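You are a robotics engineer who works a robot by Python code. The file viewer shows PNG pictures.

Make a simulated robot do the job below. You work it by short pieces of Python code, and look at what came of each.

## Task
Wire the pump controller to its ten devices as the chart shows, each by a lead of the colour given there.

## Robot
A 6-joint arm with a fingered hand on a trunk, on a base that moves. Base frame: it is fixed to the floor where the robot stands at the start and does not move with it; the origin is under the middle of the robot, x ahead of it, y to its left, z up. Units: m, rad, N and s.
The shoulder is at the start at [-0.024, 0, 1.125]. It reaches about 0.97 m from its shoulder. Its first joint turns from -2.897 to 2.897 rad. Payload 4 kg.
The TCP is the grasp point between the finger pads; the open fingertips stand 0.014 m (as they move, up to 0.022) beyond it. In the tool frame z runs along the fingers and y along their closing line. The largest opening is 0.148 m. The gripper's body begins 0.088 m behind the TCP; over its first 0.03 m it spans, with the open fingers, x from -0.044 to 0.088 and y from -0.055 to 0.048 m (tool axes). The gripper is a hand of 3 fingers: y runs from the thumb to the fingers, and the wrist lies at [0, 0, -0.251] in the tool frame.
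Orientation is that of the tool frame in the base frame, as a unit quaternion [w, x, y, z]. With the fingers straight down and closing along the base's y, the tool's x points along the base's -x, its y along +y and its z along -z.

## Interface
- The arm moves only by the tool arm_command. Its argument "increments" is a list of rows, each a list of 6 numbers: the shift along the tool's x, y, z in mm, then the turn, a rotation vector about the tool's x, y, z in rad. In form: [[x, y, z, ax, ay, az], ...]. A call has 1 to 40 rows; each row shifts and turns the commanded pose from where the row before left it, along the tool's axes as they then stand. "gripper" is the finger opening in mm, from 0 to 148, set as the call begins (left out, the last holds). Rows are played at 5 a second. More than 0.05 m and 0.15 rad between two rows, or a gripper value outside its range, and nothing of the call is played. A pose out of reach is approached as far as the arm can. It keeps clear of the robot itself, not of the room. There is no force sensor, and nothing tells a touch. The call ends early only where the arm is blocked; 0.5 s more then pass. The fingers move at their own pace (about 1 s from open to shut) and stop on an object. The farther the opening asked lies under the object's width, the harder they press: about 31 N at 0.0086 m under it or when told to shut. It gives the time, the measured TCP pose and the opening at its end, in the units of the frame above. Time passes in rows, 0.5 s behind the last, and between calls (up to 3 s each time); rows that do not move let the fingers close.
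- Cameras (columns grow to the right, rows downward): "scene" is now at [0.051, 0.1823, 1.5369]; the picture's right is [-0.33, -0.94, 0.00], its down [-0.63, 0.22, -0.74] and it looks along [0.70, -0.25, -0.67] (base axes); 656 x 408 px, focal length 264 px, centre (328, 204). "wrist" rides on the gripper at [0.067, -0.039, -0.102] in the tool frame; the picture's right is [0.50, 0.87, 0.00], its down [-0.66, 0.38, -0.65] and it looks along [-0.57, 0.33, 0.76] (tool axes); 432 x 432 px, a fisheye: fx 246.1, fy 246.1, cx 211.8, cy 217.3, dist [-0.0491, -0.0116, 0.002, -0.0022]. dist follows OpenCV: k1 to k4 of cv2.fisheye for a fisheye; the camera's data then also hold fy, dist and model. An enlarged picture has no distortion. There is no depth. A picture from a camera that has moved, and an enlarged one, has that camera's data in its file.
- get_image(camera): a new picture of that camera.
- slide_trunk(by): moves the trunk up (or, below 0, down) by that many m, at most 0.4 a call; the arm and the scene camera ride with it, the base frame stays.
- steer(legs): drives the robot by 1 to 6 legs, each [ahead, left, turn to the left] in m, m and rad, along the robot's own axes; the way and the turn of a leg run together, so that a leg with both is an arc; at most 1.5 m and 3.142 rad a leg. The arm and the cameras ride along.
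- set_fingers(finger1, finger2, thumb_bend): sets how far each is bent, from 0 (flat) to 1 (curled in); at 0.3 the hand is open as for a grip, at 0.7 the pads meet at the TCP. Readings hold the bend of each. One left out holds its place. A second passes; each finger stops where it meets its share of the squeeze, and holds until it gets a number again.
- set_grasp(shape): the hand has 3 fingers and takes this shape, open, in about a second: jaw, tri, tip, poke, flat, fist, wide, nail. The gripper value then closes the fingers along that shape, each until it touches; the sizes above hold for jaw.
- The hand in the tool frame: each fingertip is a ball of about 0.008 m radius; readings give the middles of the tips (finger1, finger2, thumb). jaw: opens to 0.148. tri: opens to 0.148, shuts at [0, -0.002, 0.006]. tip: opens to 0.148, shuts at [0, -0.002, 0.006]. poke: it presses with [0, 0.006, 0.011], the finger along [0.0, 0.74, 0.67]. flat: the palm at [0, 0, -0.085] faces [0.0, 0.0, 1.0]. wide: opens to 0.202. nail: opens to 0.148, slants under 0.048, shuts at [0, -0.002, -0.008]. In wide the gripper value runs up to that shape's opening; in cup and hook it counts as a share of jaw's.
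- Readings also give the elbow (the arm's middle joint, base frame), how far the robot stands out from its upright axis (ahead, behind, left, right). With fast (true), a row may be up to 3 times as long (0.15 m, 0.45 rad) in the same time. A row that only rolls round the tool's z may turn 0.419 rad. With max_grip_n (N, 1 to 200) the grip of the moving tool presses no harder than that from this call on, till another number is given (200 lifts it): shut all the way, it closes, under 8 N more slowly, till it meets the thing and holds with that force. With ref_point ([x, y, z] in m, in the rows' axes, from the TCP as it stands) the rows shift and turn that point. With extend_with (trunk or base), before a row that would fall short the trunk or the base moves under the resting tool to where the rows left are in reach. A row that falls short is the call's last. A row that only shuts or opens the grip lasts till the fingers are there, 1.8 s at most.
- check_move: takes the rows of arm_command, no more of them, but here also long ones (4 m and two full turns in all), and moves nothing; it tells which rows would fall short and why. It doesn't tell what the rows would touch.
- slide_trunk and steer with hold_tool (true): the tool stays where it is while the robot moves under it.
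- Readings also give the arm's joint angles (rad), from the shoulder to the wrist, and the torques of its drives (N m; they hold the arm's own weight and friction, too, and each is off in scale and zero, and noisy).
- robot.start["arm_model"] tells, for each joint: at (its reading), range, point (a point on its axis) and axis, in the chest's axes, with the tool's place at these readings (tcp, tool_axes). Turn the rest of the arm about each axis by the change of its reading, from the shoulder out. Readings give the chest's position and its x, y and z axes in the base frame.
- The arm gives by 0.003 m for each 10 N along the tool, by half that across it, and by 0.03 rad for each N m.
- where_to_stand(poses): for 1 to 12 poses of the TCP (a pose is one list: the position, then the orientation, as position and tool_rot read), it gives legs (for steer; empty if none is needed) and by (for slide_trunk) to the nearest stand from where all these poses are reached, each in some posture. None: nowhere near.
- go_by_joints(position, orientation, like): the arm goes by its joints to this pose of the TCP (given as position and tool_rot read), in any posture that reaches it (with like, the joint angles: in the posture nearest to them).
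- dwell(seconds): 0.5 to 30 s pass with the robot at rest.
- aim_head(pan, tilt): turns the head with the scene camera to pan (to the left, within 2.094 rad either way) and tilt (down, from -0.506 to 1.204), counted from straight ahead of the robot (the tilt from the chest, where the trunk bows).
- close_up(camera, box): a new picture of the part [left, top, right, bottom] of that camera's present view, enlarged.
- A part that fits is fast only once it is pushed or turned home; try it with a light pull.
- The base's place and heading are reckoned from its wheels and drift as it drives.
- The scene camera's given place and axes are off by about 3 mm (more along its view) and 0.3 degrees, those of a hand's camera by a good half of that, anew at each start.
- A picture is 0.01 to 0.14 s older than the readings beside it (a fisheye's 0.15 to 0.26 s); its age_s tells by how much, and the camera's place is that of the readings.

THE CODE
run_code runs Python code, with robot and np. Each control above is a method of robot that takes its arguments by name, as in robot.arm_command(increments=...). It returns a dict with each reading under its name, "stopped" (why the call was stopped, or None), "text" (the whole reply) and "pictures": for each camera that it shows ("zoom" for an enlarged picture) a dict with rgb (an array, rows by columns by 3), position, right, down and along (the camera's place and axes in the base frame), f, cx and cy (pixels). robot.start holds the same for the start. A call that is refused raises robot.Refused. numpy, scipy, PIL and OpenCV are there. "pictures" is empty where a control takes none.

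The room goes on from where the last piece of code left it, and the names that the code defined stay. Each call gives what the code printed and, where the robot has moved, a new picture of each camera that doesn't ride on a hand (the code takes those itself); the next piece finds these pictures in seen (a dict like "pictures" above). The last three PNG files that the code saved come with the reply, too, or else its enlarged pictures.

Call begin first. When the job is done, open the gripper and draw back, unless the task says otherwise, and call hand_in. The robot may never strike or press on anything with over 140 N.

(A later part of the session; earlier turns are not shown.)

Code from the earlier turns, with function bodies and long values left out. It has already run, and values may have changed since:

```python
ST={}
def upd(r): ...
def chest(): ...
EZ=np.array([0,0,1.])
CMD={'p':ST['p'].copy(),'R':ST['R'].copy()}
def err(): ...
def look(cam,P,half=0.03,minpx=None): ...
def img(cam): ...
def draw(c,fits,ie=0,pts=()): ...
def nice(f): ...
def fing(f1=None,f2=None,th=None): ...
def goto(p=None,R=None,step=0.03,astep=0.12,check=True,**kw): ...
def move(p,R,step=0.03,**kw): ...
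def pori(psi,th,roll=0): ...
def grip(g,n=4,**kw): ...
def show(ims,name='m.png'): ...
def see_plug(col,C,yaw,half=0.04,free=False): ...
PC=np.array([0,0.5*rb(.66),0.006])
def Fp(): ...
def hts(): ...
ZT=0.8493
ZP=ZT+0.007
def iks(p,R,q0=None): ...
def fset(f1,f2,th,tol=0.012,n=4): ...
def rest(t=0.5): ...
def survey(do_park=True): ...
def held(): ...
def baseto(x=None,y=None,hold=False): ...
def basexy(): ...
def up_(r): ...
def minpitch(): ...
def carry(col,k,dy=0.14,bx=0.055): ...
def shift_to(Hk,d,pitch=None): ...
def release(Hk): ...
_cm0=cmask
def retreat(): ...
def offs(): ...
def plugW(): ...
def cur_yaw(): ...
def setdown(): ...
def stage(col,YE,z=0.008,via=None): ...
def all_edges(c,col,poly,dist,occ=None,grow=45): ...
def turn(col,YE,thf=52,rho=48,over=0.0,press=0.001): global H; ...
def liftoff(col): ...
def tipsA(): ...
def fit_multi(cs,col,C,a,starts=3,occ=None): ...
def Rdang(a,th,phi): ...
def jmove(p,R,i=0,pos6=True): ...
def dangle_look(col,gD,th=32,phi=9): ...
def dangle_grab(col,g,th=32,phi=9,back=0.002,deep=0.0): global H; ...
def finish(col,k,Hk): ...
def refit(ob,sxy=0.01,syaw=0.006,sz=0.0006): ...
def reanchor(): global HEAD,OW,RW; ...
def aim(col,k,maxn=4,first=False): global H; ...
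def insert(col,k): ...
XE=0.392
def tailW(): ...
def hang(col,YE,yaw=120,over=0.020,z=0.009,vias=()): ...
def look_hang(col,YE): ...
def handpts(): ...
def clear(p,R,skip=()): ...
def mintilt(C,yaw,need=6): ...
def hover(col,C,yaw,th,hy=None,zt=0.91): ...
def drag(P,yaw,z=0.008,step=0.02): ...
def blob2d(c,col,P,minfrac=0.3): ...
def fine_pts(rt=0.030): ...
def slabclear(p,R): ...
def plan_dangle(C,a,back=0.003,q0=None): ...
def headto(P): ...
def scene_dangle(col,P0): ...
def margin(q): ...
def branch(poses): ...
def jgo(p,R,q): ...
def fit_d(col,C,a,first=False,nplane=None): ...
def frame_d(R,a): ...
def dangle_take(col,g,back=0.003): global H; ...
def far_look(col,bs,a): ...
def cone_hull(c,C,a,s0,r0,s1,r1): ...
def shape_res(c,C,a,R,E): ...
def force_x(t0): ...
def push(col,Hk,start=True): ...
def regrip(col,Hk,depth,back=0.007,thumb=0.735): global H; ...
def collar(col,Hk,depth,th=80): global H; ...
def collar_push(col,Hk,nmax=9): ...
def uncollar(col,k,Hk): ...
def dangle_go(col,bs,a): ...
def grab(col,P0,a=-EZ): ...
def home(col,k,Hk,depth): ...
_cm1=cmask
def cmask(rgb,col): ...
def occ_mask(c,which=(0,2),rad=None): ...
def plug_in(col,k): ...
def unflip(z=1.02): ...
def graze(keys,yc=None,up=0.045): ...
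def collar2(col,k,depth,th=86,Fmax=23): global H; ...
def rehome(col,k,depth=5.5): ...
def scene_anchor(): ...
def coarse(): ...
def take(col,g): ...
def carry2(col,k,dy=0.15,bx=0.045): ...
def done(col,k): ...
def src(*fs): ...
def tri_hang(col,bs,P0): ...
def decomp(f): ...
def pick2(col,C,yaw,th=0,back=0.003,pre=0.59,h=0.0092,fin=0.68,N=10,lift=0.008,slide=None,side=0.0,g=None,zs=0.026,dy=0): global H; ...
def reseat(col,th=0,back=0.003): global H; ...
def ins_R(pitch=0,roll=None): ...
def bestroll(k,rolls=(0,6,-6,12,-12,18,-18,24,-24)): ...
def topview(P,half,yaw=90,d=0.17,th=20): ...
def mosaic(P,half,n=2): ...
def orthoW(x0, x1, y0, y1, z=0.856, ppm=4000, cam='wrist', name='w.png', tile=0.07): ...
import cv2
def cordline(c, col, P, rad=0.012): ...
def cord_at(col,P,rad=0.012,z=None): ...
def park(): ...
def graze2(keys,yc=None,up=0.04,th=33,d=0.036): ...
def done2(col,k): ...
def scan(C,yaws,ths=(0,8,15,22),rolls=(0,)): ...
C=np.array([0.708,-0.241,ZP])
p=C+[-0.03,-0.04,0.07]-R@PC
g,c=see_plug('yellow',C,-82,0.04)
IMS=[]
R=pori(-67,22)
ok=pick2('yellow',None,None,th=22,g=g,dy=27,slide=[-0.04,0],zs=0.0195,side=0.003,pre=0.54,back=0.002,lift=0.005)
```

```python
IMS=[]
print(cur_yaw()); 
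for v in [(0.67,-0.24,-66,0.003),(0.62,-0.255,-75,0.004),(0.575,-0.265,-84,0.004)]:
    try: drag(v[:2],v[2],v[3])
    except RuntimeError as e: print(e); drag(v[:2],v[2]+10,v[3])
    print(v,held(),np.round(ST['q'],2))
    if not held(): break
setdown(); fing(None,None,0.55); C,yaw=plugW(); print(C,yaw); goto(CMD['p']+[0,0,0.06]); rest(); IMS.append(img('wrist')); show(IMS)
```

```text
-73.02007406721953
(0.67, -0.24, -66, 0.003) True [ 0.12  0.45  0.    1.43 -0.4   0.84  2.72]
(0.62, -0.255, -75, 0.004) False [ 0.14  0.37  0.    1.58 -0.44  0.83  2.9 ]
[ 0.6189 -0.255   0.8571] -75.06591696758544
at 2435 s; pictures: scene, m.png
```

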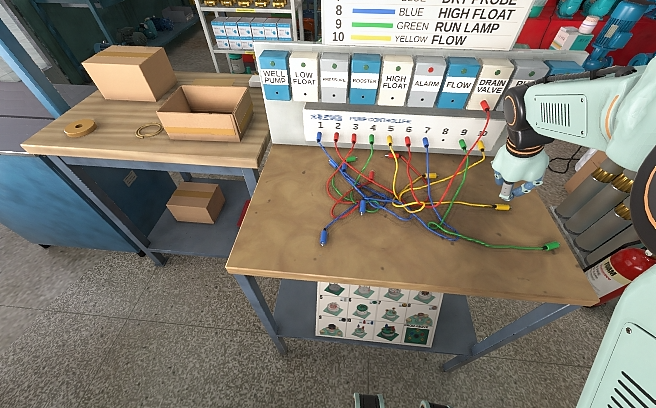

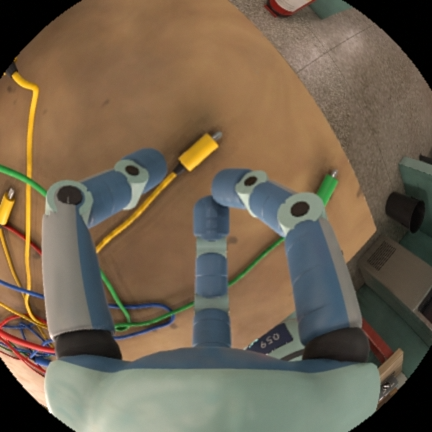

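```python
IMS=[]
g,c=see_plug('yellow',np.array([0.615,-0.265,ZP]),-100,0.04); print(nice(g))
goto([0.56,-0.28,0.97]); 
yw=g['yaw']%360; hy=min(yw,255); R=pori(hy,0); print(yw,[np.round(s,2) for s in iks(g['C']-R@PC,R)])
move([0.56,-0.28,0.97],pori(90,0)); move([0.56,-0.28,0.97],R)
g,c=hover('yellow',g['C'],yw,0,hy=hy); yw=g['yaw']%360; g['yaw']=yw
ok=pick2('yellow',None,None,th=0,g=g,dy=min(0,256-yw),back=0.003); print(ok,np.round(ST['q'],2)); IMS.append(img('wrist')); show(IMS)
```

```text
C [ 0.6224 -0.2667  0.8566] yaw -90.1 pitch 0.6 n 152 med 0.05
269.9393228058972 []
Traceback (most recent call last):
  File "code253", line 6, in <module>
    g,c=hover('yellow',g['C'],yw,0,hy=hy); yw=g['yaw']%360; g['yaw']=yw
        ~~~~~^^^^^^^^^^^^^^^^^^^^^^^^^^^^
  File "code161", line 14, in hover
    return _hover0(col,C,yaw,th,hy,zt)
  File "code69", line 12, in hover
    move(p,R)
    ~~~~^^^^^
  File "code37", line 56, in move
    if not sols: raise RuntimeError('no IK %s'%p)
                 ^^^^^^^^^^^^^^^^^^^^^^^^^^^^^^^^
RuntimeError: no IK [ 0.6118 -0.2742  0.9053]
at 2449 s; pictures: scene, 4259_zoom.png
```

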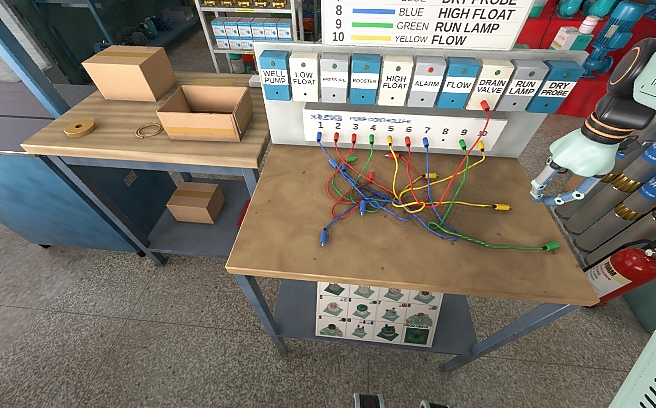

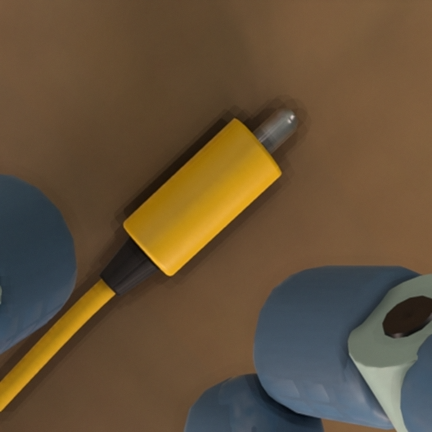

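```python
IMS=[]; print(np.round(ST['q'],2),np.round(CMD['p'],3),ST['r'].get('stands out'),[k_ for k_ in ST['r'].keys()])
goto([0.56,-0.24,0.99]); move([0.56,-0.22,0.99],pori(180,0))
baseto(0.04,-0.26,hold=True); print(basexy(),np.round(ST['q'],2))
C=np.array([0.6224,-0.2667,ZP])
for hy in (250,255,260,265): print(hy,[np.round(s,2) for s in iks(C-pori(hy,0)@PC,pori(hy,0))])
```

```text
[0.39 0.32 0.   1.32 0.08 1.3  2.99] [ 0.56 -0.28  0.97] [0.567, 0.317, 0.333, 0.296] ['stopped', 'text', 'time_s', 'position', 'tool_rot', 'finger_gap', 'shape', 'bend', 'fingertips', 'joint angles', 'joint torques', 'elbow', "joints allow a turn about the tool's z of", 'trunk travel left (down, up)', 'robot x, y, heading', 'stands out', 'chest position', 'chest axes', 'head pan, tilt', 'pictures']
Traceback (most recent call last):
  File "code254", line 2, in <module>
    goto([0.56,-0.24,0.99]); move([0.56,-0.22,0.99],pori(180,0))
    ~~~~^^^^^^^^^^^^^^^^^^^
  File "code37", line 30, in goto
    if qs is None: raise RuntimeError('path not ok')
                   ^^^^^^^^^^^^^^^^^^^^^^^^^^^^^^^^^
RuntimeError: path not ok
at 2449 s; pictures: none, as the robot has not moved
```

```python
def cur_yaw():
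    y=plugW()[1]; q=ST['q']; ye=90-np.degrees(q[0]+q[6]+q[4]*np.cos(q[5])); return y+360*round((ye-y)/360)
goto([0.56,-0.28,0.975],pori(-70,0),check=False); print(np.round(ST['q'],2))
baseto(0.07,0.06,hold=True); print(basexy(),np.round(ST['q'],2)); coarse()
for P,ys in (([0.6224,-0.2667],(-90,-100)),([0.5,-0.26],(-110,-120,-130)),([0.38,-0.25],(-125,-135,-145)),([0.517,-0.343],(-65,))):
    for hy in ys: print(P,hy,[np.round(s,2) for s in iks(np.r_[P,ZP]-pori(hy,0)@PC,pori(hy,0))])
```

```text
[0.39 0.32 0.   1.31 0.08 1.32 2.37]
[0.0709 0.0695] [0.62 0.57 0.   0.92 0.12 1.48 2.15]
coarse drift [-1.   3.2]
[0.6224, -0.2667] -90 [array([0.54, 0.75, 0.  , 0.89, 0.11, 1.32, 2.57])]
[0.6224, -0.2667] -100 [array([0.54, 0.75, 0.  , 0.9 , 0.11, 1.32, 2.75])]
[0.5, -0.26] -110 [array([0.64, 0.43, 0.  , 1.51, 0.14, 1.04, 2.77])]
[0.5, -0.26] -120 [array([0.64, 0.43, 0.  , 1.51, 0.14, 1.04, 2.95])]
[0.5, -0.26] -130 []
[0.38, -0.25] -125 [array([0.78, 0.21, 0.  , 1.91, 0.19, 0.88, 2.84])]
[0.38, -0.25] -135 []
[0.38, -0.25] -145 []
[0.517, -0.343] -65 [array([0.74, 0.64, 0.  , 1.16, 0.15, 1.19, 1.9 ])]
at 2455 s; pictures: scene, 4274_zoom.png, 4275_zoom.png, 4276_zoom.png
```

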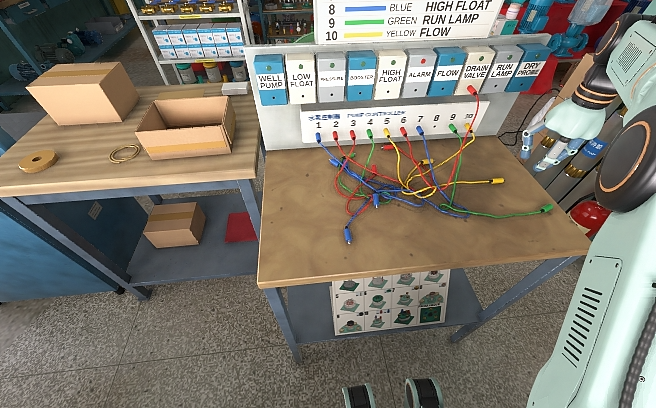

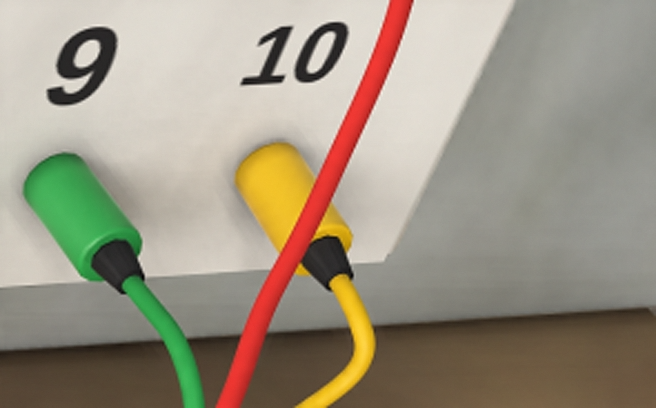

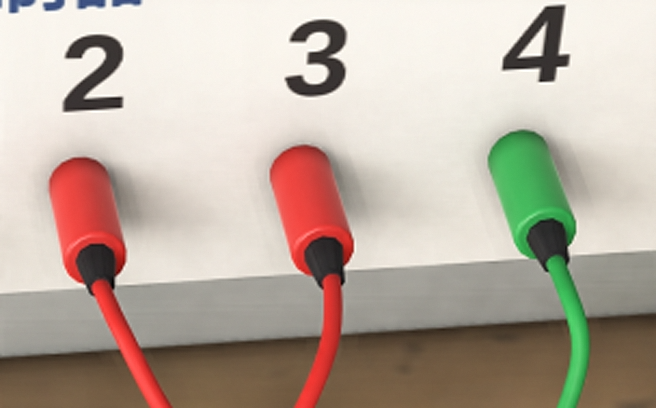

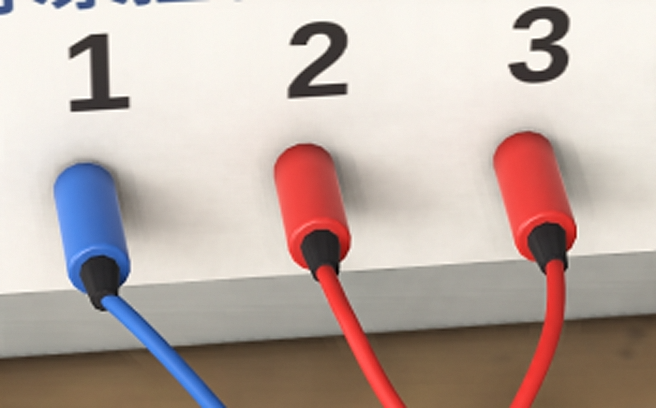

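```python
IMS=[]
ok=pick2('green',[0.517,-0.340],-65,th=0,back=0.003); print(ok,cur_yaw())
if ok:
    ok=hang('green',-0.262,-128,over=0.022,z=0.010,vias=[(0.47,-0.32,-95)]); print(ok)
IMS.append(img('wrist')); show(IMS)
```

```text
hover C [ 0.5121 -0.3384  0.8565] yaw -67.0 pitch 3.4 n 129 med 0.16
 down err [-1.2  1.2 -0.8]
pick True z 7.5 th_rel 0.2 beta 6.2 th(-6.1 -12.2 2.5) f2(-10.2 11.5 3.9) f1(5.1 13.2 3.5) [10.4  8.6  8.6] [10.3 11.3 11.3]
True -73.08240495608668
hang True True th_rel 1.7 beta 6.6 th(-6.0 -12.8 3.2) f2(-9.9 10.9 4.4) f1(5.4 12.5 4.5) [ 0.3692 -0.2612  0.8594]
True
at 2475 s; pictures: scene, m.png
```

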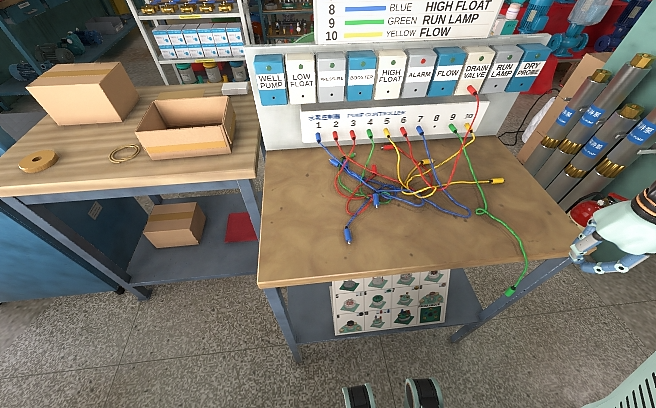

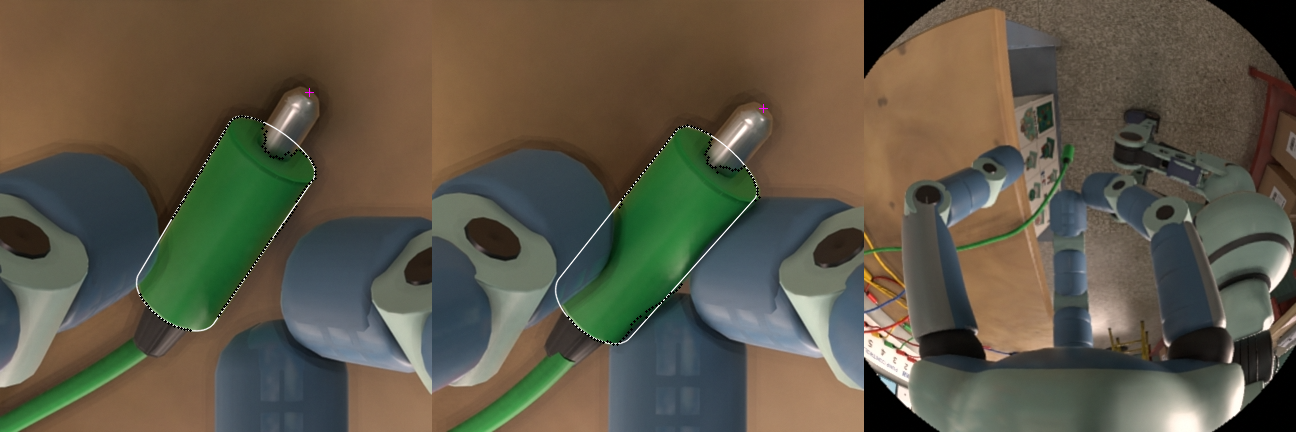

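```python
IMS=[]
goto(CMD['p']+[0.0,0,0.06]); baseto(-0.10,-0.03,hold=True); move([0.40,-0.2,0.98],pori(-40,10))
P0=np.array([0.365,-0.25,0.76]); headto(P0); bs=scene_dangle('green',P0); print(bs and np.round(bs['P'],3))
bs['P']=bs['o']+bs['d']*((XE-0.027)-bs['o'][0])/bs['d'][0]; print(bs['P'])
g=dangle_go('green',bs,-EZ); IMS.append(img('wrist')); show(IMS)
```

```text
[ 0.374 -0.233  0.699]
[ 0.365  -0.2224  0.716 ]
 plan 37 0 42.7 margin -1.00 [ 0.81  0.38  0.    2.55 -0.91 -0.99 -1.39]
Traceback (most recent call last):
  File "code257", line 5, in <module>
    g=dangle_go('green',bs,-EZ); IMS.append(img('wrist')); show(IMS)
  File "code175", line 5, in dangle_go
    if m<0.05: raise RuntimeError('no posture')
               ^^^^^^^^^^^^^^^^^^^^^^^^^^^^^^^^
RuntimeError: no posture
at 2483 s; pictures: scene, 4313_zoom.png
```

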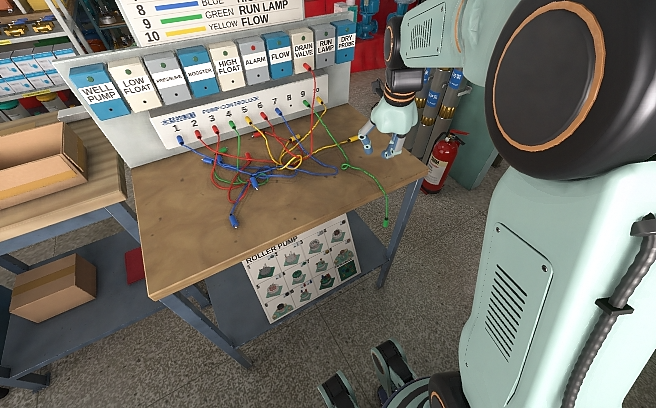

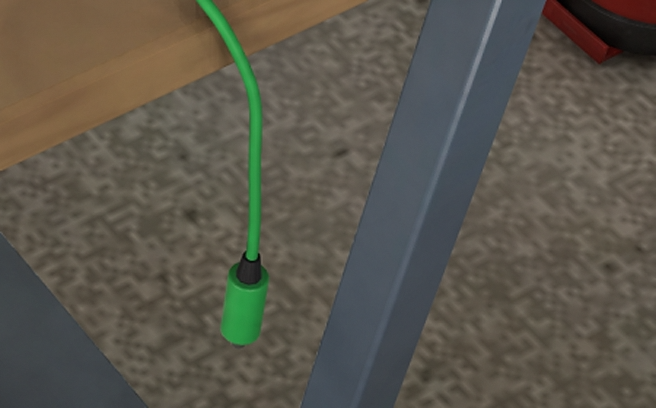

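```python
print(basexy(),chest()[0]); baseto(-0.11,-0.02); print(basexy(),chest()[0])
IMS=[]
P0=np.array([0.365,-0.225,0.72]); headto(P0); bs=scene_dangle('green',P0)
bs['P']=bs['o']+bs['d']*((XE-0.027)-bs['o'][0])/bs['d'][0]; print(bs['P'])
g=dangle_go('green',bs,-EZ); IMS.append(img('wrist')); show(IMS)
```

```text
[-0.0352  0.0055] [-0.098   0.0075  0.9773]
[-0.1086 -0.0184] [-0.1708 -0.0183  0.9763]
[ 0.365  -0.2209  0.7182]
 plan 37 0 41.3 margin 0.13 [ 0.59  0.37  0.    2.44 -0.73 -0.87 -1.33]
 tri [ 0.3572 -0.2146  0.7338] miss 2.7 [-0.06 -0.03 -1.  ]
 fit True [ 0.3547 -0.2151  0.7358] [-0.09 -0.05 -1.  ] 170/175 standoff 37.3
at 2494 s; pictures: scene, m.png
```

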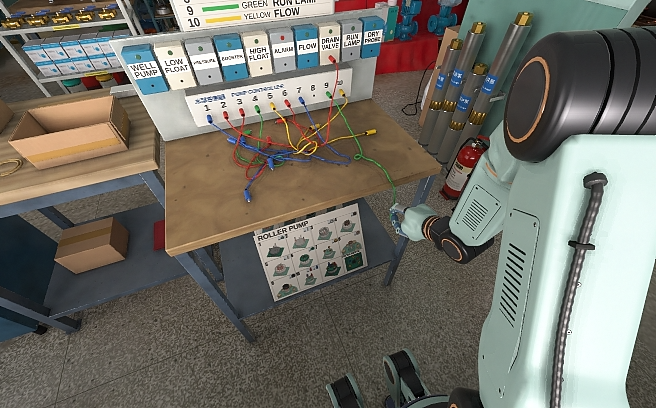

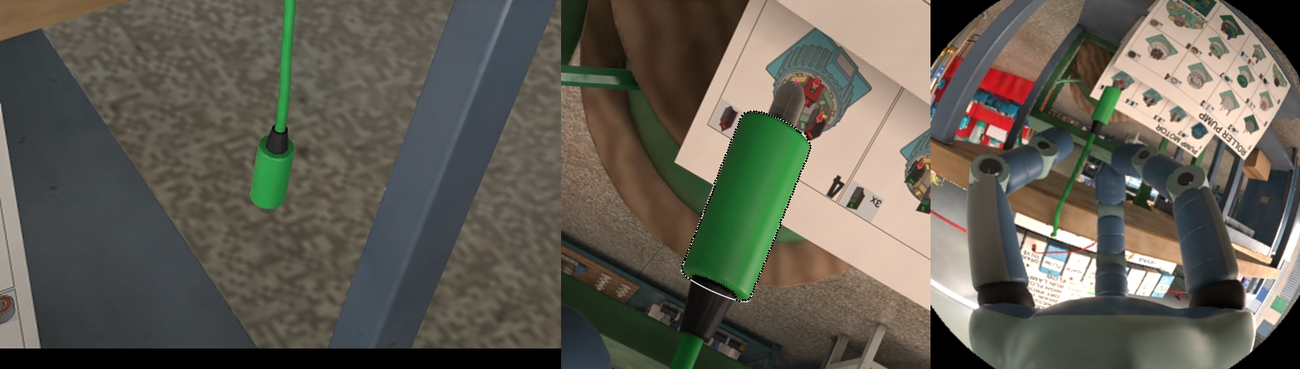

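```python
IMS=[]
ok=take('green',g); print(ok,np.round(offs(),1),np.round(ST['q'],2))
if ok and abs(offs()[2])<3.5:
    k='RUN LAMP'; carry2('green',k); IMS.append(img('wrist'))
show(IMS)
```

```text
plan 37 0 36.4
 fit False [ 0.3566 -0.2156  0.7351] [-0.14 -0.15 -0.98] 54/143 standoff 35.4
False [4.2 4.6 5.8] [ 0.52  0.46  0.    2.38 -0.63 -0.79 -1.42]
at 2497 s; pictures: scene, m.png
```

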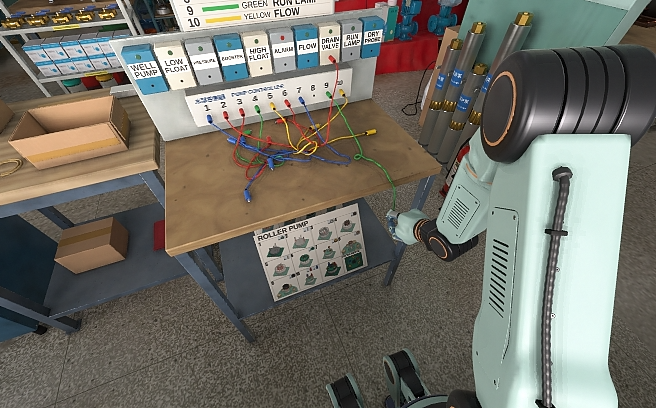

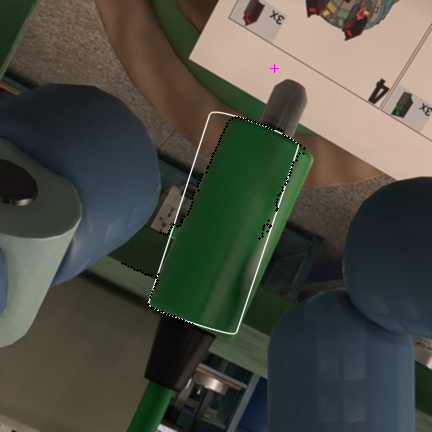

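```python
c=look('wrist',g['C'],0.03); rgb=c['rgb']; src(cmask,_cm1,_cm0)
m=cmask(rgb,'green'); hsv=cv2.cvtColor(cv2.GaussianBlur(rgb,(0,0),1),cv2.COLOR_RGB2HSV)
for (u,v) in ((230,180),(200,260),(180,290),(290,170),(262,230),(240,300),(225,320),(150,250),(290,250),(200,90),(330,150),(160,400)): print((u,v),rgb[v,u],hsv[v,u],m[v,u])
show([rgb,np.dstack([m.astype(np.uint8)*255]*3),np.dstack([hsv[...,1]]*3)])
```

```text
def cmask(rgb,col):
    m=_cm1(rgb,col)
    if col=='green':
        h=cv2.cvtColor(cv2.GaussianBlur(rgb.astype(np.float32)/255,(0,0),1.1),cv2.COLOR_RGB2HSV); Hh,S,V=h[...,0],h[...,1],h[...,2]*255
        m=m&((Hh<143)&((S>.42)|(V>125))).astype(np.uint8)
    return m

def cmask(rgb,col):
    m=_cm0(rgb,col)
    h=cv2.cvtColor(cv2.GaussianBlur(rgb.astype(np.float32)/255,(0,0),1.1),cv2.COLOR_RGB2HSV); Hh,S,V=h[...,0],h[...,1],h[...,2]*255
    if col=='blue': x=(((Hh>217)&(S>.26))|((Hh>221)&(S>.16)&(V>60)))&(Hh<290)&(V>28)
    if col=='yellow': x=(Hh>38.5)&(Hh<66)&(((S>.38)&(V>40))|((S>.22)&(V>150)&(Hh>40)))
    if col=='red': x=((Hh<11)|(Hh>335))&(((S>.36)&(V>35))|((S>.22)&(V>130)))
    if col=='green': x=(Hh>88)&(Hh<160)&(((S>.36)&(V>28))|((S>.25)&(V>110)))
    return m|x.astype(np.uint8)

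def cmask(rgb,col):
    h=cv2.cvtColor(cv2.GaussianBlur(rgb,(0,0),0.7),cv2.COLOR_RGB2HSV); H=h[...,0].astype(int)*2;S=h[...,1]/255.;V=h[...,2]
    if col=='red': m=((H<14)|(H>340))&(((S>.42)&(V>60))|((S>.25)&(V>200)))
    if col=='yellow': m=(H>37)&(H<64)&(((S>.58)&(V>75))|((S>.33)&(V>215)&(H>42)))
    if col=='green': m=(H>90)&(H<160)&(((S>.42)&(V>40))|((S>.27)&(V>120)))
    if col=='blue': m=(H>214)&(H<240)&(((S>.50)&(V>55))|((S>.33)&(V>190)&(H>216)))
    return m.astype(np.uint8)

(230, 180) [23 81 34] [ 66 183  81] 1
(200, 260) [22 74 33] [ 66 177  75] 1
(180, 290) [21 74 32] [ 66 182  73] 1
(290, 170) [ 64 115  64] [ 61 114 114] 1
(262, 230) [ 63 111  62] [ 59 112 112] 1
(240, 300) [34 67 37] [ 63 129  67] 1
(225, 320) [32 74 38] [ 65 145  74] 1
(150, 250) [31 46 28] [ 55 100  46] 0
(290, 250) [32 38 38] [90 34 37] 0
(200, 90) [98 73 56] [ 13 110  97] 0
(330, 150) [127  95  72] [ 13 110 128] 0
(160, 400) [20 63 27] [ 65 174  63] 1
at 2497 s; pictures: m.png
```

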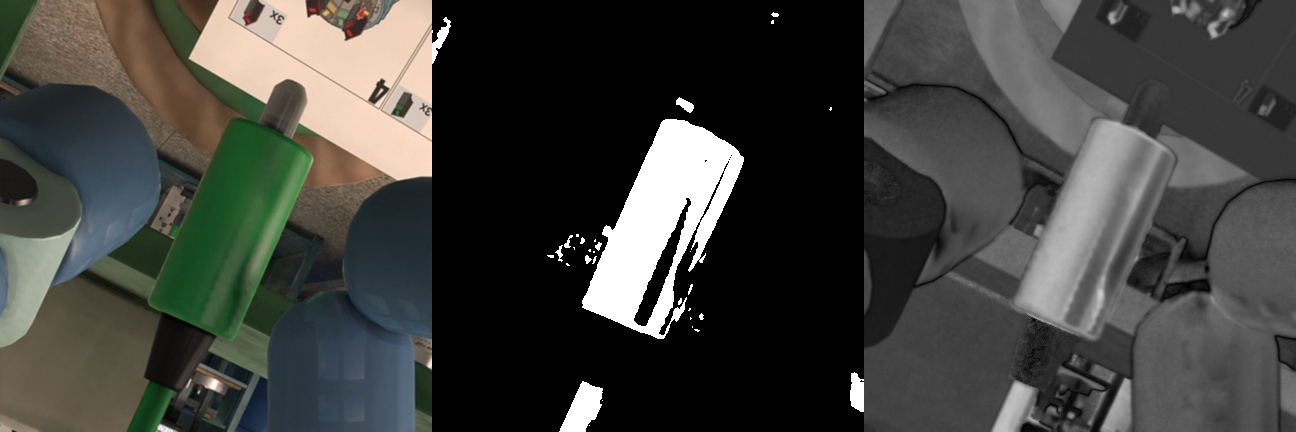

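```python
_cm2=cmask; GDARK=False
def cmask(rgb,col):
    if col=='green' and GDARK:
        f=cv2.GaussianBlur(rgb.astype(np.float32),(0,0),1.0); Rr,G,B=f[...,0],f[...,1],f[...,2]
        m=((G-Rr>np.maximum(20,0.2*G))&(G-B>np.maximum(18,0.2*G))).astype(np.uint8)
        m=cv2.morphologyEx(m,cv2.MORPH_OPEN,np.ones((3,3),np.uint8)); return cv2.morphologyEx(m,cv2.MORPH_CLOSE,cv2.getStructuringElement(cv2.MORPH_ELLIPSE,(11,11)))
    return _cm2(rgb,col)
GDARK=True; IMS=[np.dstack([cmask(rgb,'green')*255]*3)]
g=fit_d('green',g['C'],g['a'])
if g['ok']:
    ok=dangle_take('green',g); print(ok,np.round(offs(),1))
show(IMS)
```

```text
fit True [ 0.3544 -0.2146  0.7359] [-0.07 -0.03 -1.  ] 145/179 standoff 37.6
 plan 37 0 37.7
 fit True [ 0.3553 -0.2138  0.7347] [-0.11 -0.04 -0.99] 138/175 standoff 36.7
 in True th_rel 37.2 beta -0.1 th(-1.5 -15.7 -1.0) f2(-7.1 13.8 -5.9) f1(4.3 15.6 1.8) [-0.8  0.1 -0.8]
 closed True th_rel 40.0 beta 3.3 th(-2.5 -12.9 -1.3) f2(-9.0 11.5 -3.3) f1(3.6 11.1 5.0)
True [ 5.  -3.3 -1.3]
at 2504 s; pictures: scene, m.png
```

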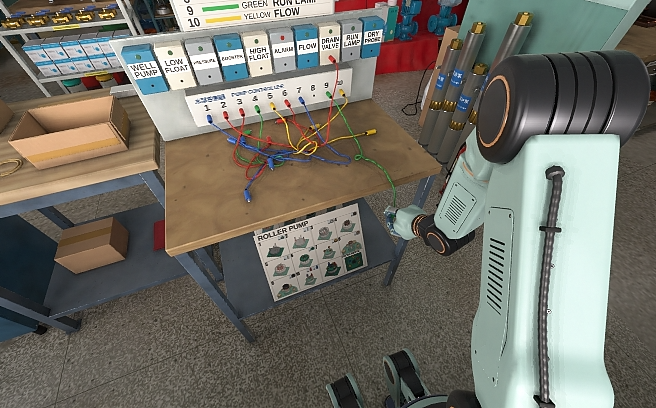

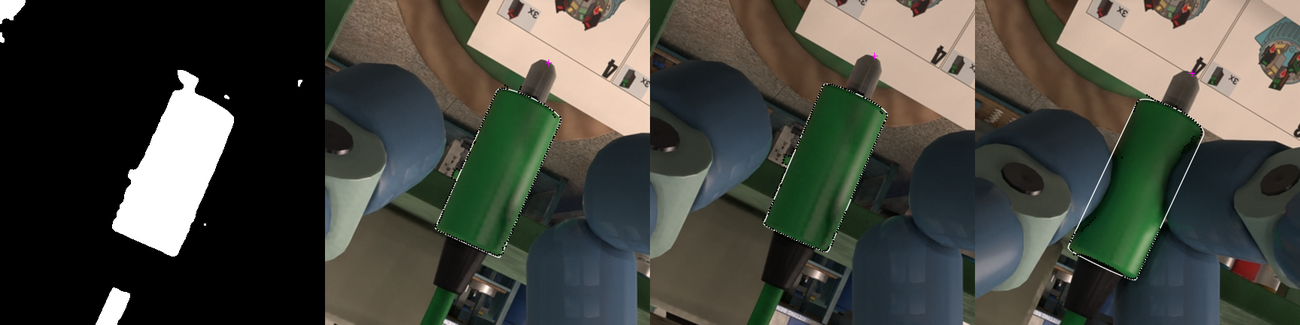

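```python
IMS=[]; GDARK=False
k='RUN LAMP'; carry2('green',k); print(bestroll(k)); IMS.append(img('wrist')); show(IMS)
```

```text
carry True th_rel 42.8 beta 3.4 th(-2.4 -12.8 -0.7) f2(-8.9 11.5 -3.1) f1(3.4 11.2 5.8)
coarse drift [-2.2  7.3]
carry True th_rel 43.8 beta 3.5 th(-2.5 -12.8 -0.7) f2(-8.9 11.5 -3.1) f1(3.1 11.2 5.9)
[0.32 0.28 0.   1.34 0.51 0.64 0.93] (np.float64(6.4), 'panel')
(0, np.float64(10.4))
at 2525 s; pictures: scene, m.png
```

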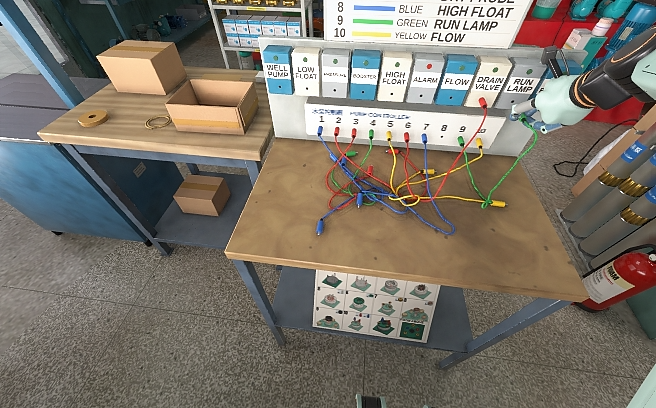

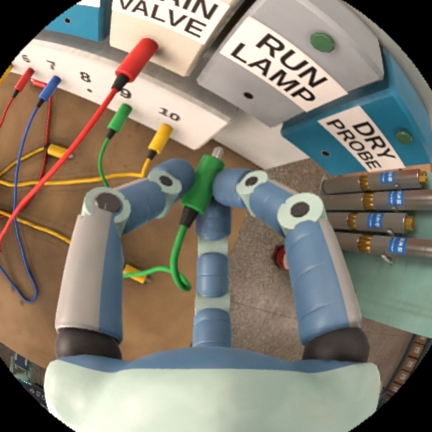

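```python
IMS=[]
ok,Hk=plug_in('green',k); print(ok)
if ok: done2('green',k)
show(IMS)
```

```text
aim True 109/123 ['RUN LAMP', 'DRY PROBE', 8] [ 1.7 -0.4 -0.   8.2] res 0.1 tip [-43.8   1.9   0.3] ang [-0.5  0. ] th 44.1
aim True 116/128 ['RUN LAMP'] [0.  0.7 0.1 0. ] res 0.0 tip [-7.9 -0.5  0.4] ang [-0.6  0.4] th 44.4
  push True tip [ 1.3 -0.1  1.1] ang [0.6 1.4] F 0.6 ex 0.3 slip 0.1 gap 19.9
  push True tip [ 2.5 -0.   1.3] ang [1.2 0.4] F 3.0 ex -0.8 slip 0.3 gap 19.9
  push True tip [4.1 0.3 0.1] ang [ 1.  -0.3] F 5.5 ex -1.3 slip 0.6 gap 17.8
  push True tip [ 5.4 -0.7  0.7] ang [ 0.6 -0.6] F 7.8 ex -2.0 slip 1.1 gap 16.0
  push True tip [ 5.3 -0.6  1.1] ang [-0.1 -2.1] F 8.3 ex -1.9 slip 3.8 gap 13.7
  push True tip [ 6.1 -0.5  0.8] ang [ 0.1 -2.7] F 8.9 ex -3.3 slip 4.1 gap 14.4
  push True tip [ 6.4 -0.4  0.3] ang [-0.5 -3.6] F 8.7 ex -3.3 slip 6.2 gap 11.9
  push True tip [5.6 0.1 0.8] ang [-0.5 -1.2] F 7.1 ex -2.3 slip 10.6 gap 9.8
('in', np.float64(5.645251998523415))
 loose True [ 6.2 -0.7  0. ] [-2.5  1.2]
  0N/44.1 2N/39.4 4N/38.1 6N/38.2 7N/37.9 11N/35.4 17N/34.3 wig 15N/33.2 20N/32.8 22N/33.1 30N/33.9
final True 116 [ 8.1  0.1 -0.6] [1.   0.01 0.02]
True
0.036 (np.float64(11.9), 'panel')
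at 2566 s; pictures: scene, m.png
```

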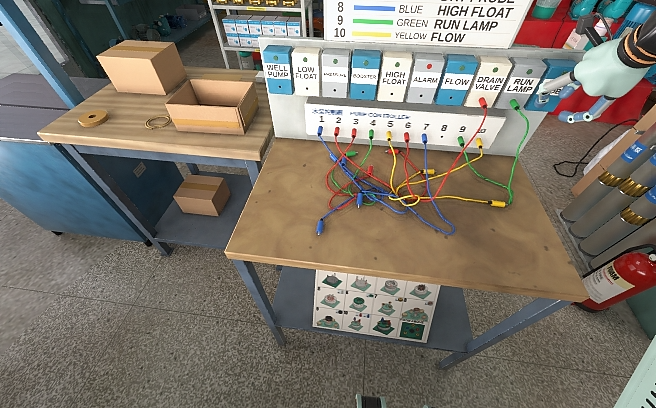

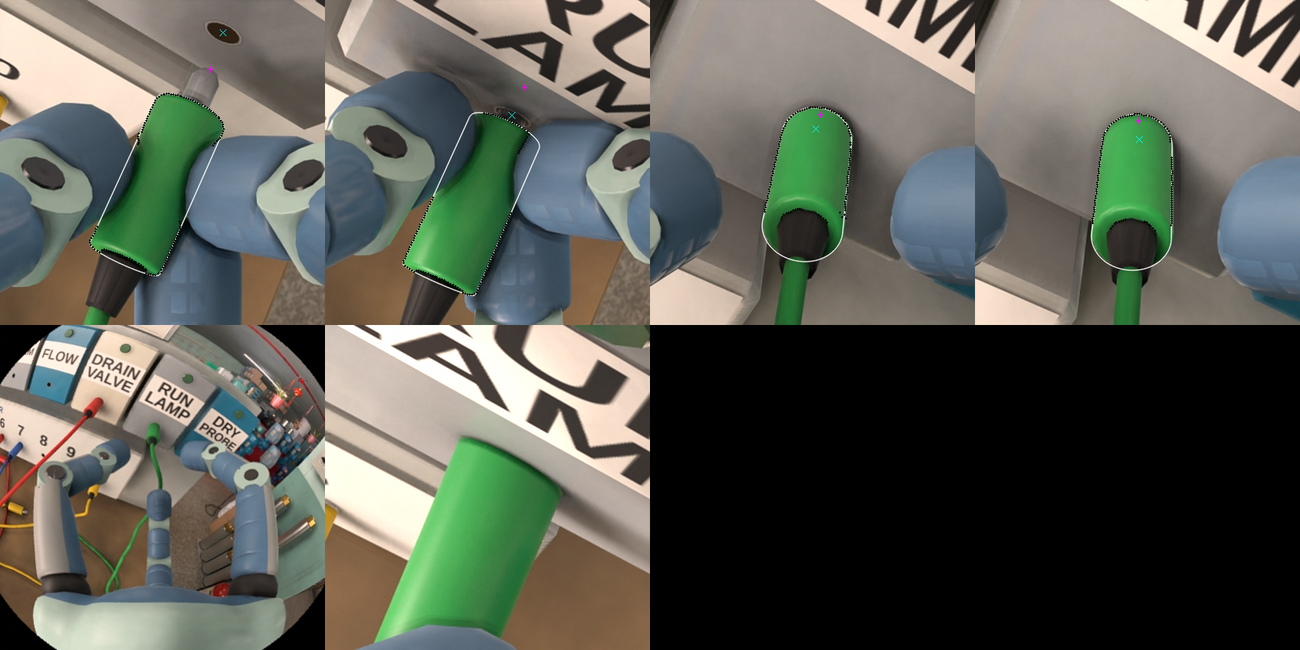

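```python
goto([0.58,-0.28,1.10]); baseto(0.06,0.05); coarse(); b=survey()
```

```text
coarse drift [-0.7  2.7]
red [0.709 0.069] -8 1605
blue [0.757 0.18 ] 17 1786
blue [0.631 0.034] -127 1509
blue [0.594 0.091] -7 1374
blue [0.49  0.182] -180 1142
green [0.782 0.125] 152 764
green [ 0.677 -0.316] 177 689
yellow [ 0.729 -0.094] -20 881
yellow [ 0.657 -0.016] 137 804
yellow [ 0.629 -0.268] -82 1761
at 2574 s; pictures: scene, o.png
```

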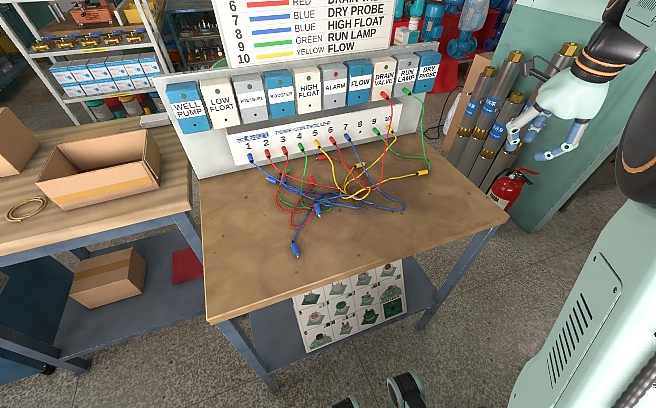

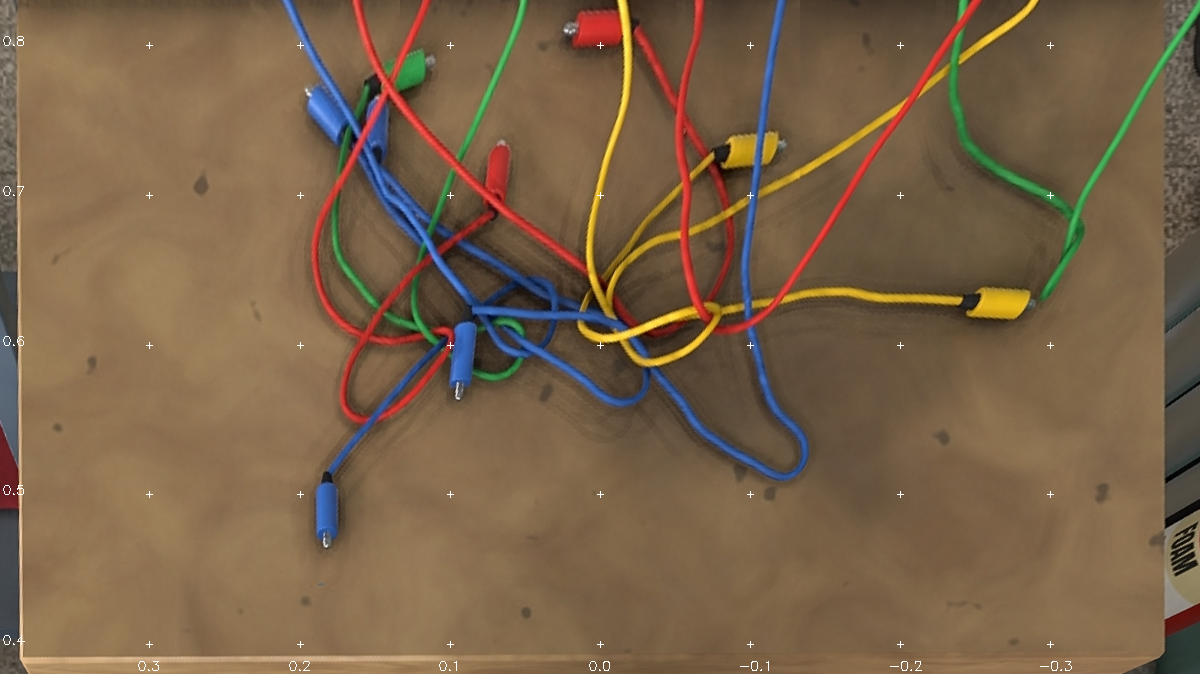

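```python
IMS=[]
R=pori(0,20); move([0.47,0.0,0.96],R); rest()
c1=look('wrist',[0.60,0.04,0.865],0.075); c1b=look('wrist',[0.59,-0.04,0.865],0.075)
R=pori(0,8); goto([0.56,0.02,0.985],R); rest()
orthoW(0.50,0.72,-0.14,0.2,ppm=3600)
show([c1,c1b])
```

```text
at 2580 s; pictures: scene, w.png, m.png
```

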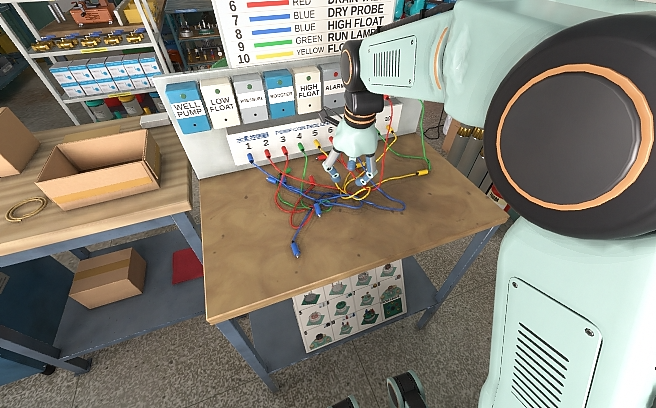

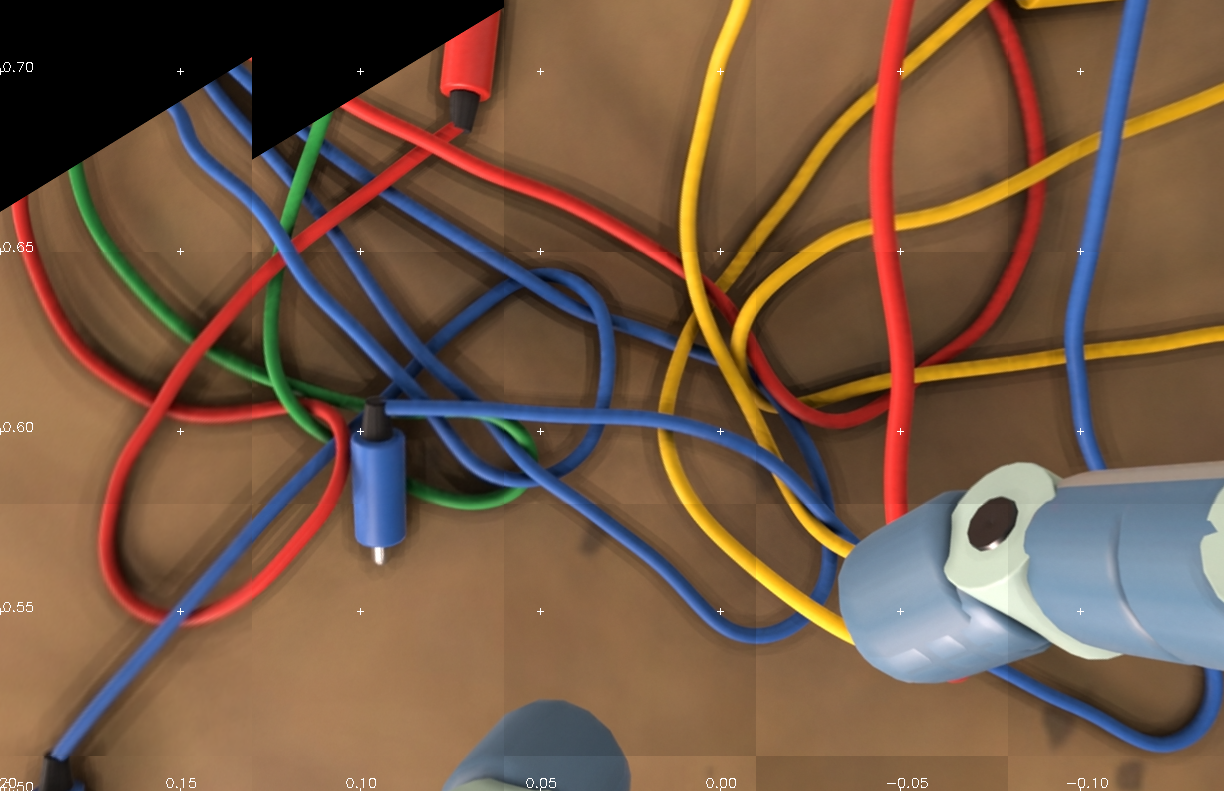

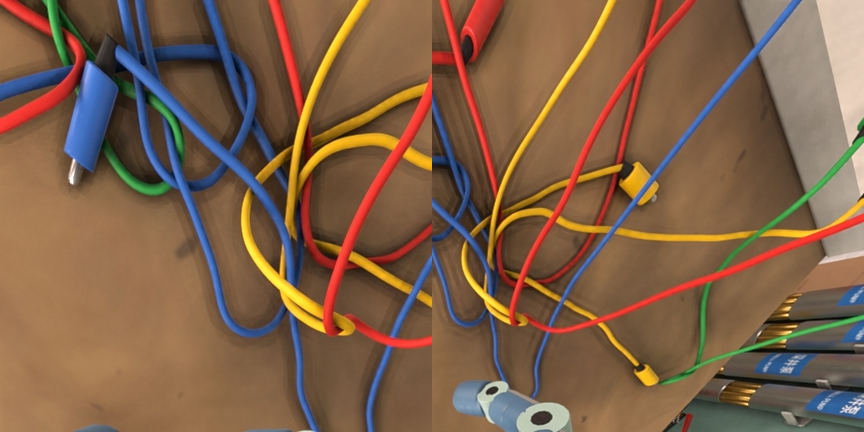

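```python
def hook(P0,pts,yaw=None,roll=-6,tb=0.55,press=0.0,pics=True,up=0.03):
    # slide the thumb tip over the table, pad first
    fset(0.705,0.705,tb,tol=0.016,n=3); T=np.array(ST['r']['fingertips'])[2]; F_=np.array(ST['r']['fingertips'])
    d=np.array(pts[0][:2])-P0[:2]; yaw=np.degrees(np.arctan2(d[1],d[0]))+90 if yaw is None else yaw
    R=max([pori(yaw,0,roll),pori(yaw,0,-roll)],key=lambda R:(R@(F_[0]-F_[2]))[2]); P=np.r_[P0[:2],ZT+0.0083]
    print(' hook yaw %.0f'%yaw,clear(P-R@T,R),clear(P+[0,0,0.03]-R@T,R))
    if CMD['p'][2]<0.95: goto([CMD['p'][0],CMD['p'][1],0.95])
    move(P+[0,0,0.10]-R@T,R); goto(P+[0,0,0.014]-R@T,R,step=0.015); rest(); e=0.8*(CMD['p']-ST['p'])
    if pics: IMS.append(draw(look('wrist',P,0.05),[],pts=[np.r_[P[:2],ZT]]))
    goto(P-R@T+e-[0,0,press],R,step=0.005,check=False); print(' down',np.round(err()[0],1),hts())
    for Q in pts:
        goto(np.r_[Q[:2],P[2]]-R@T+e-[0,0,press],R,step=0.010); print('  at',Q,np.round(err()[0],1),hts())
        if pics: IMS.append(img('wrist'))
    if up: goto(CMD['p']-ST['R'][:,1]*0.004+[0,0,up],step=0.01)
IMS=[]
hook(np.array([0.535,-0.113]),[(0.49,-0.155),(0.45,-0.195)],press=0.0003)
goto(CMD['p']+[0,0,0.06]); show(IMS); b=survey()
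```

```text
hook yaw -47 (np.float64(127.5), 9) (np.float64(134.1), 'DRAIN VALVE')
 down [-0.7 -1.2  1.8] [10.  14.5 13.9]
  at (0.49, -0.155) [4.1 1.  2.7] [ 9.8 15.3 14.8]
  at (0.45, -0.195) [-1.3 -0.8  1.9] [ 8.4 14.5 14. ]
red [0.709 0.069] -8 1581
red [ 0.711 -0.075] 18 762
blue [0.757 0.18 ] 17 1819
blue [0.64  0.042] 67 839
blue [0.582 0.066] 135 1506
blue [0.49  0.181] 179 1152
green [0.782 0.125] 153 756
green [ 0.676 -0.317] 177 677
yellow [ 0.737 -0.098] -64 1370
yellow [ 0.655 -0.016] 139 785
yellow [ 0.628 -0.268] -84 1737
at 2597 s; pictures: scene, m.png, o.png
```

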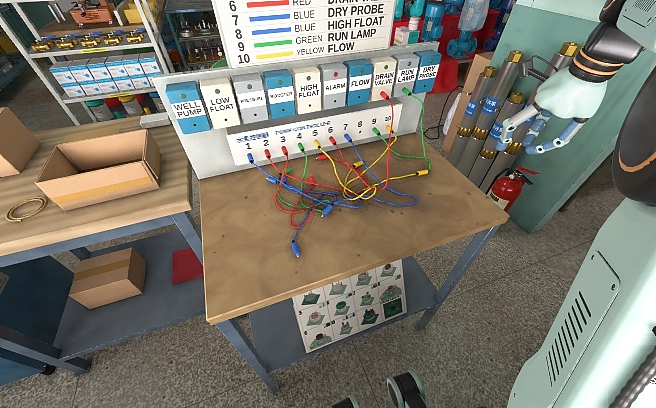

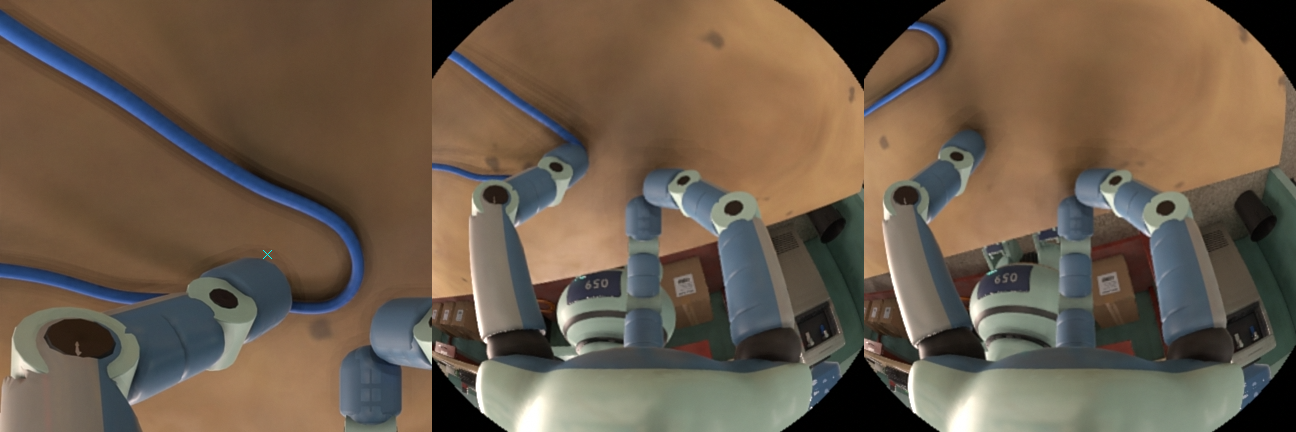

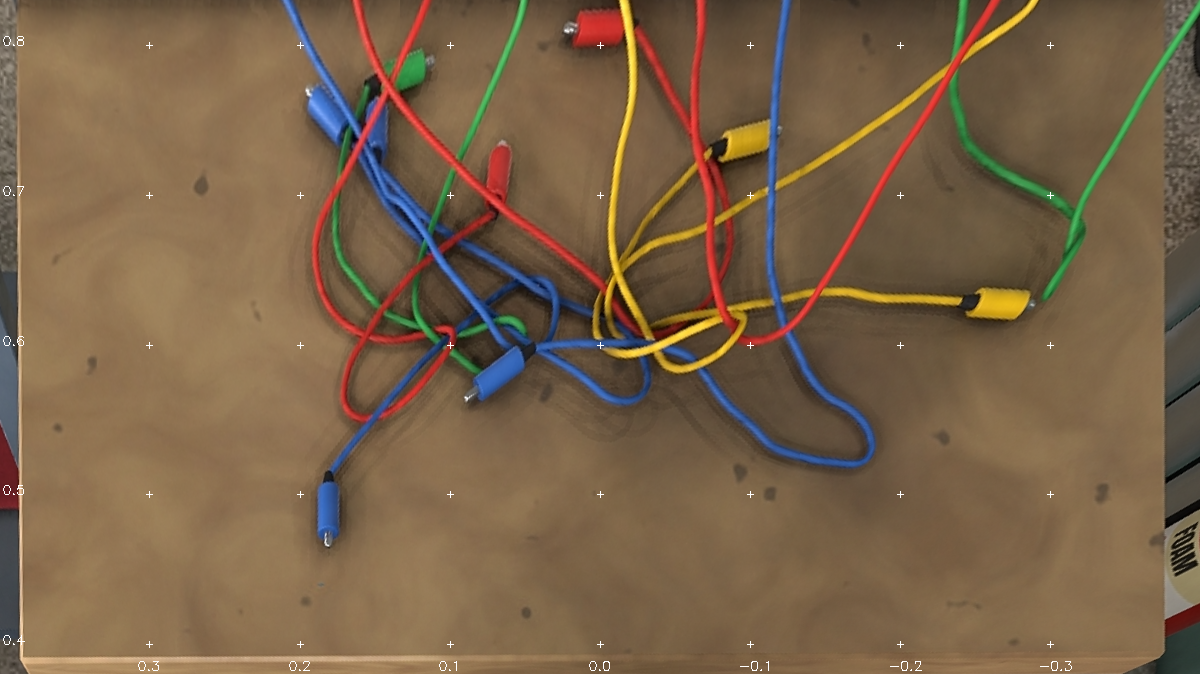

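```python
IMS=[]
P=np.array([0.537,-0.098,ZT+0.002]); R=pori(50,0); move(P+[0,0,0.12],R); goto(P+[-0.008,-0.008,0.05],R); rest(); L=cord_at('blue',P)
upd(robot.set_grasp(shape='nail'))
for gp in (40,25,16):
    grip(gp); print(gp,ST['r']['finger_gap'],np.round(ST['r']['fingertips'],4).tolist(),ST['r']['bend'])
IMS.append(img('wrist')); show(IMS)
```

```text
cord [ 0.5421 -0.1021  0.8513] yaw 56 dia 4.32
40 0.0403 [[0.0248, 0.0141, -0.0072], [-0.0233, 0.0142, -0.0079], [-0.0002, -0.0282, -0.0086]] [0.63, 0.63, 0.53]
25 0.0253 [[0.0173, 0.0102, -0.0076], [-0.0188, 0.0103, -0.0083], [0.0, -0.0207, -0.0079]] [0.69, 0.69, 0.56]
16 0.016 [[0.0129, 0.008, -0.0085], [-0.014, 0.0073, -0.008], [-0.0003, -0.0157, -0.0081]] [0.71, 0.71, 0.59]
at 2609 s; pictures: scene, m.png
```

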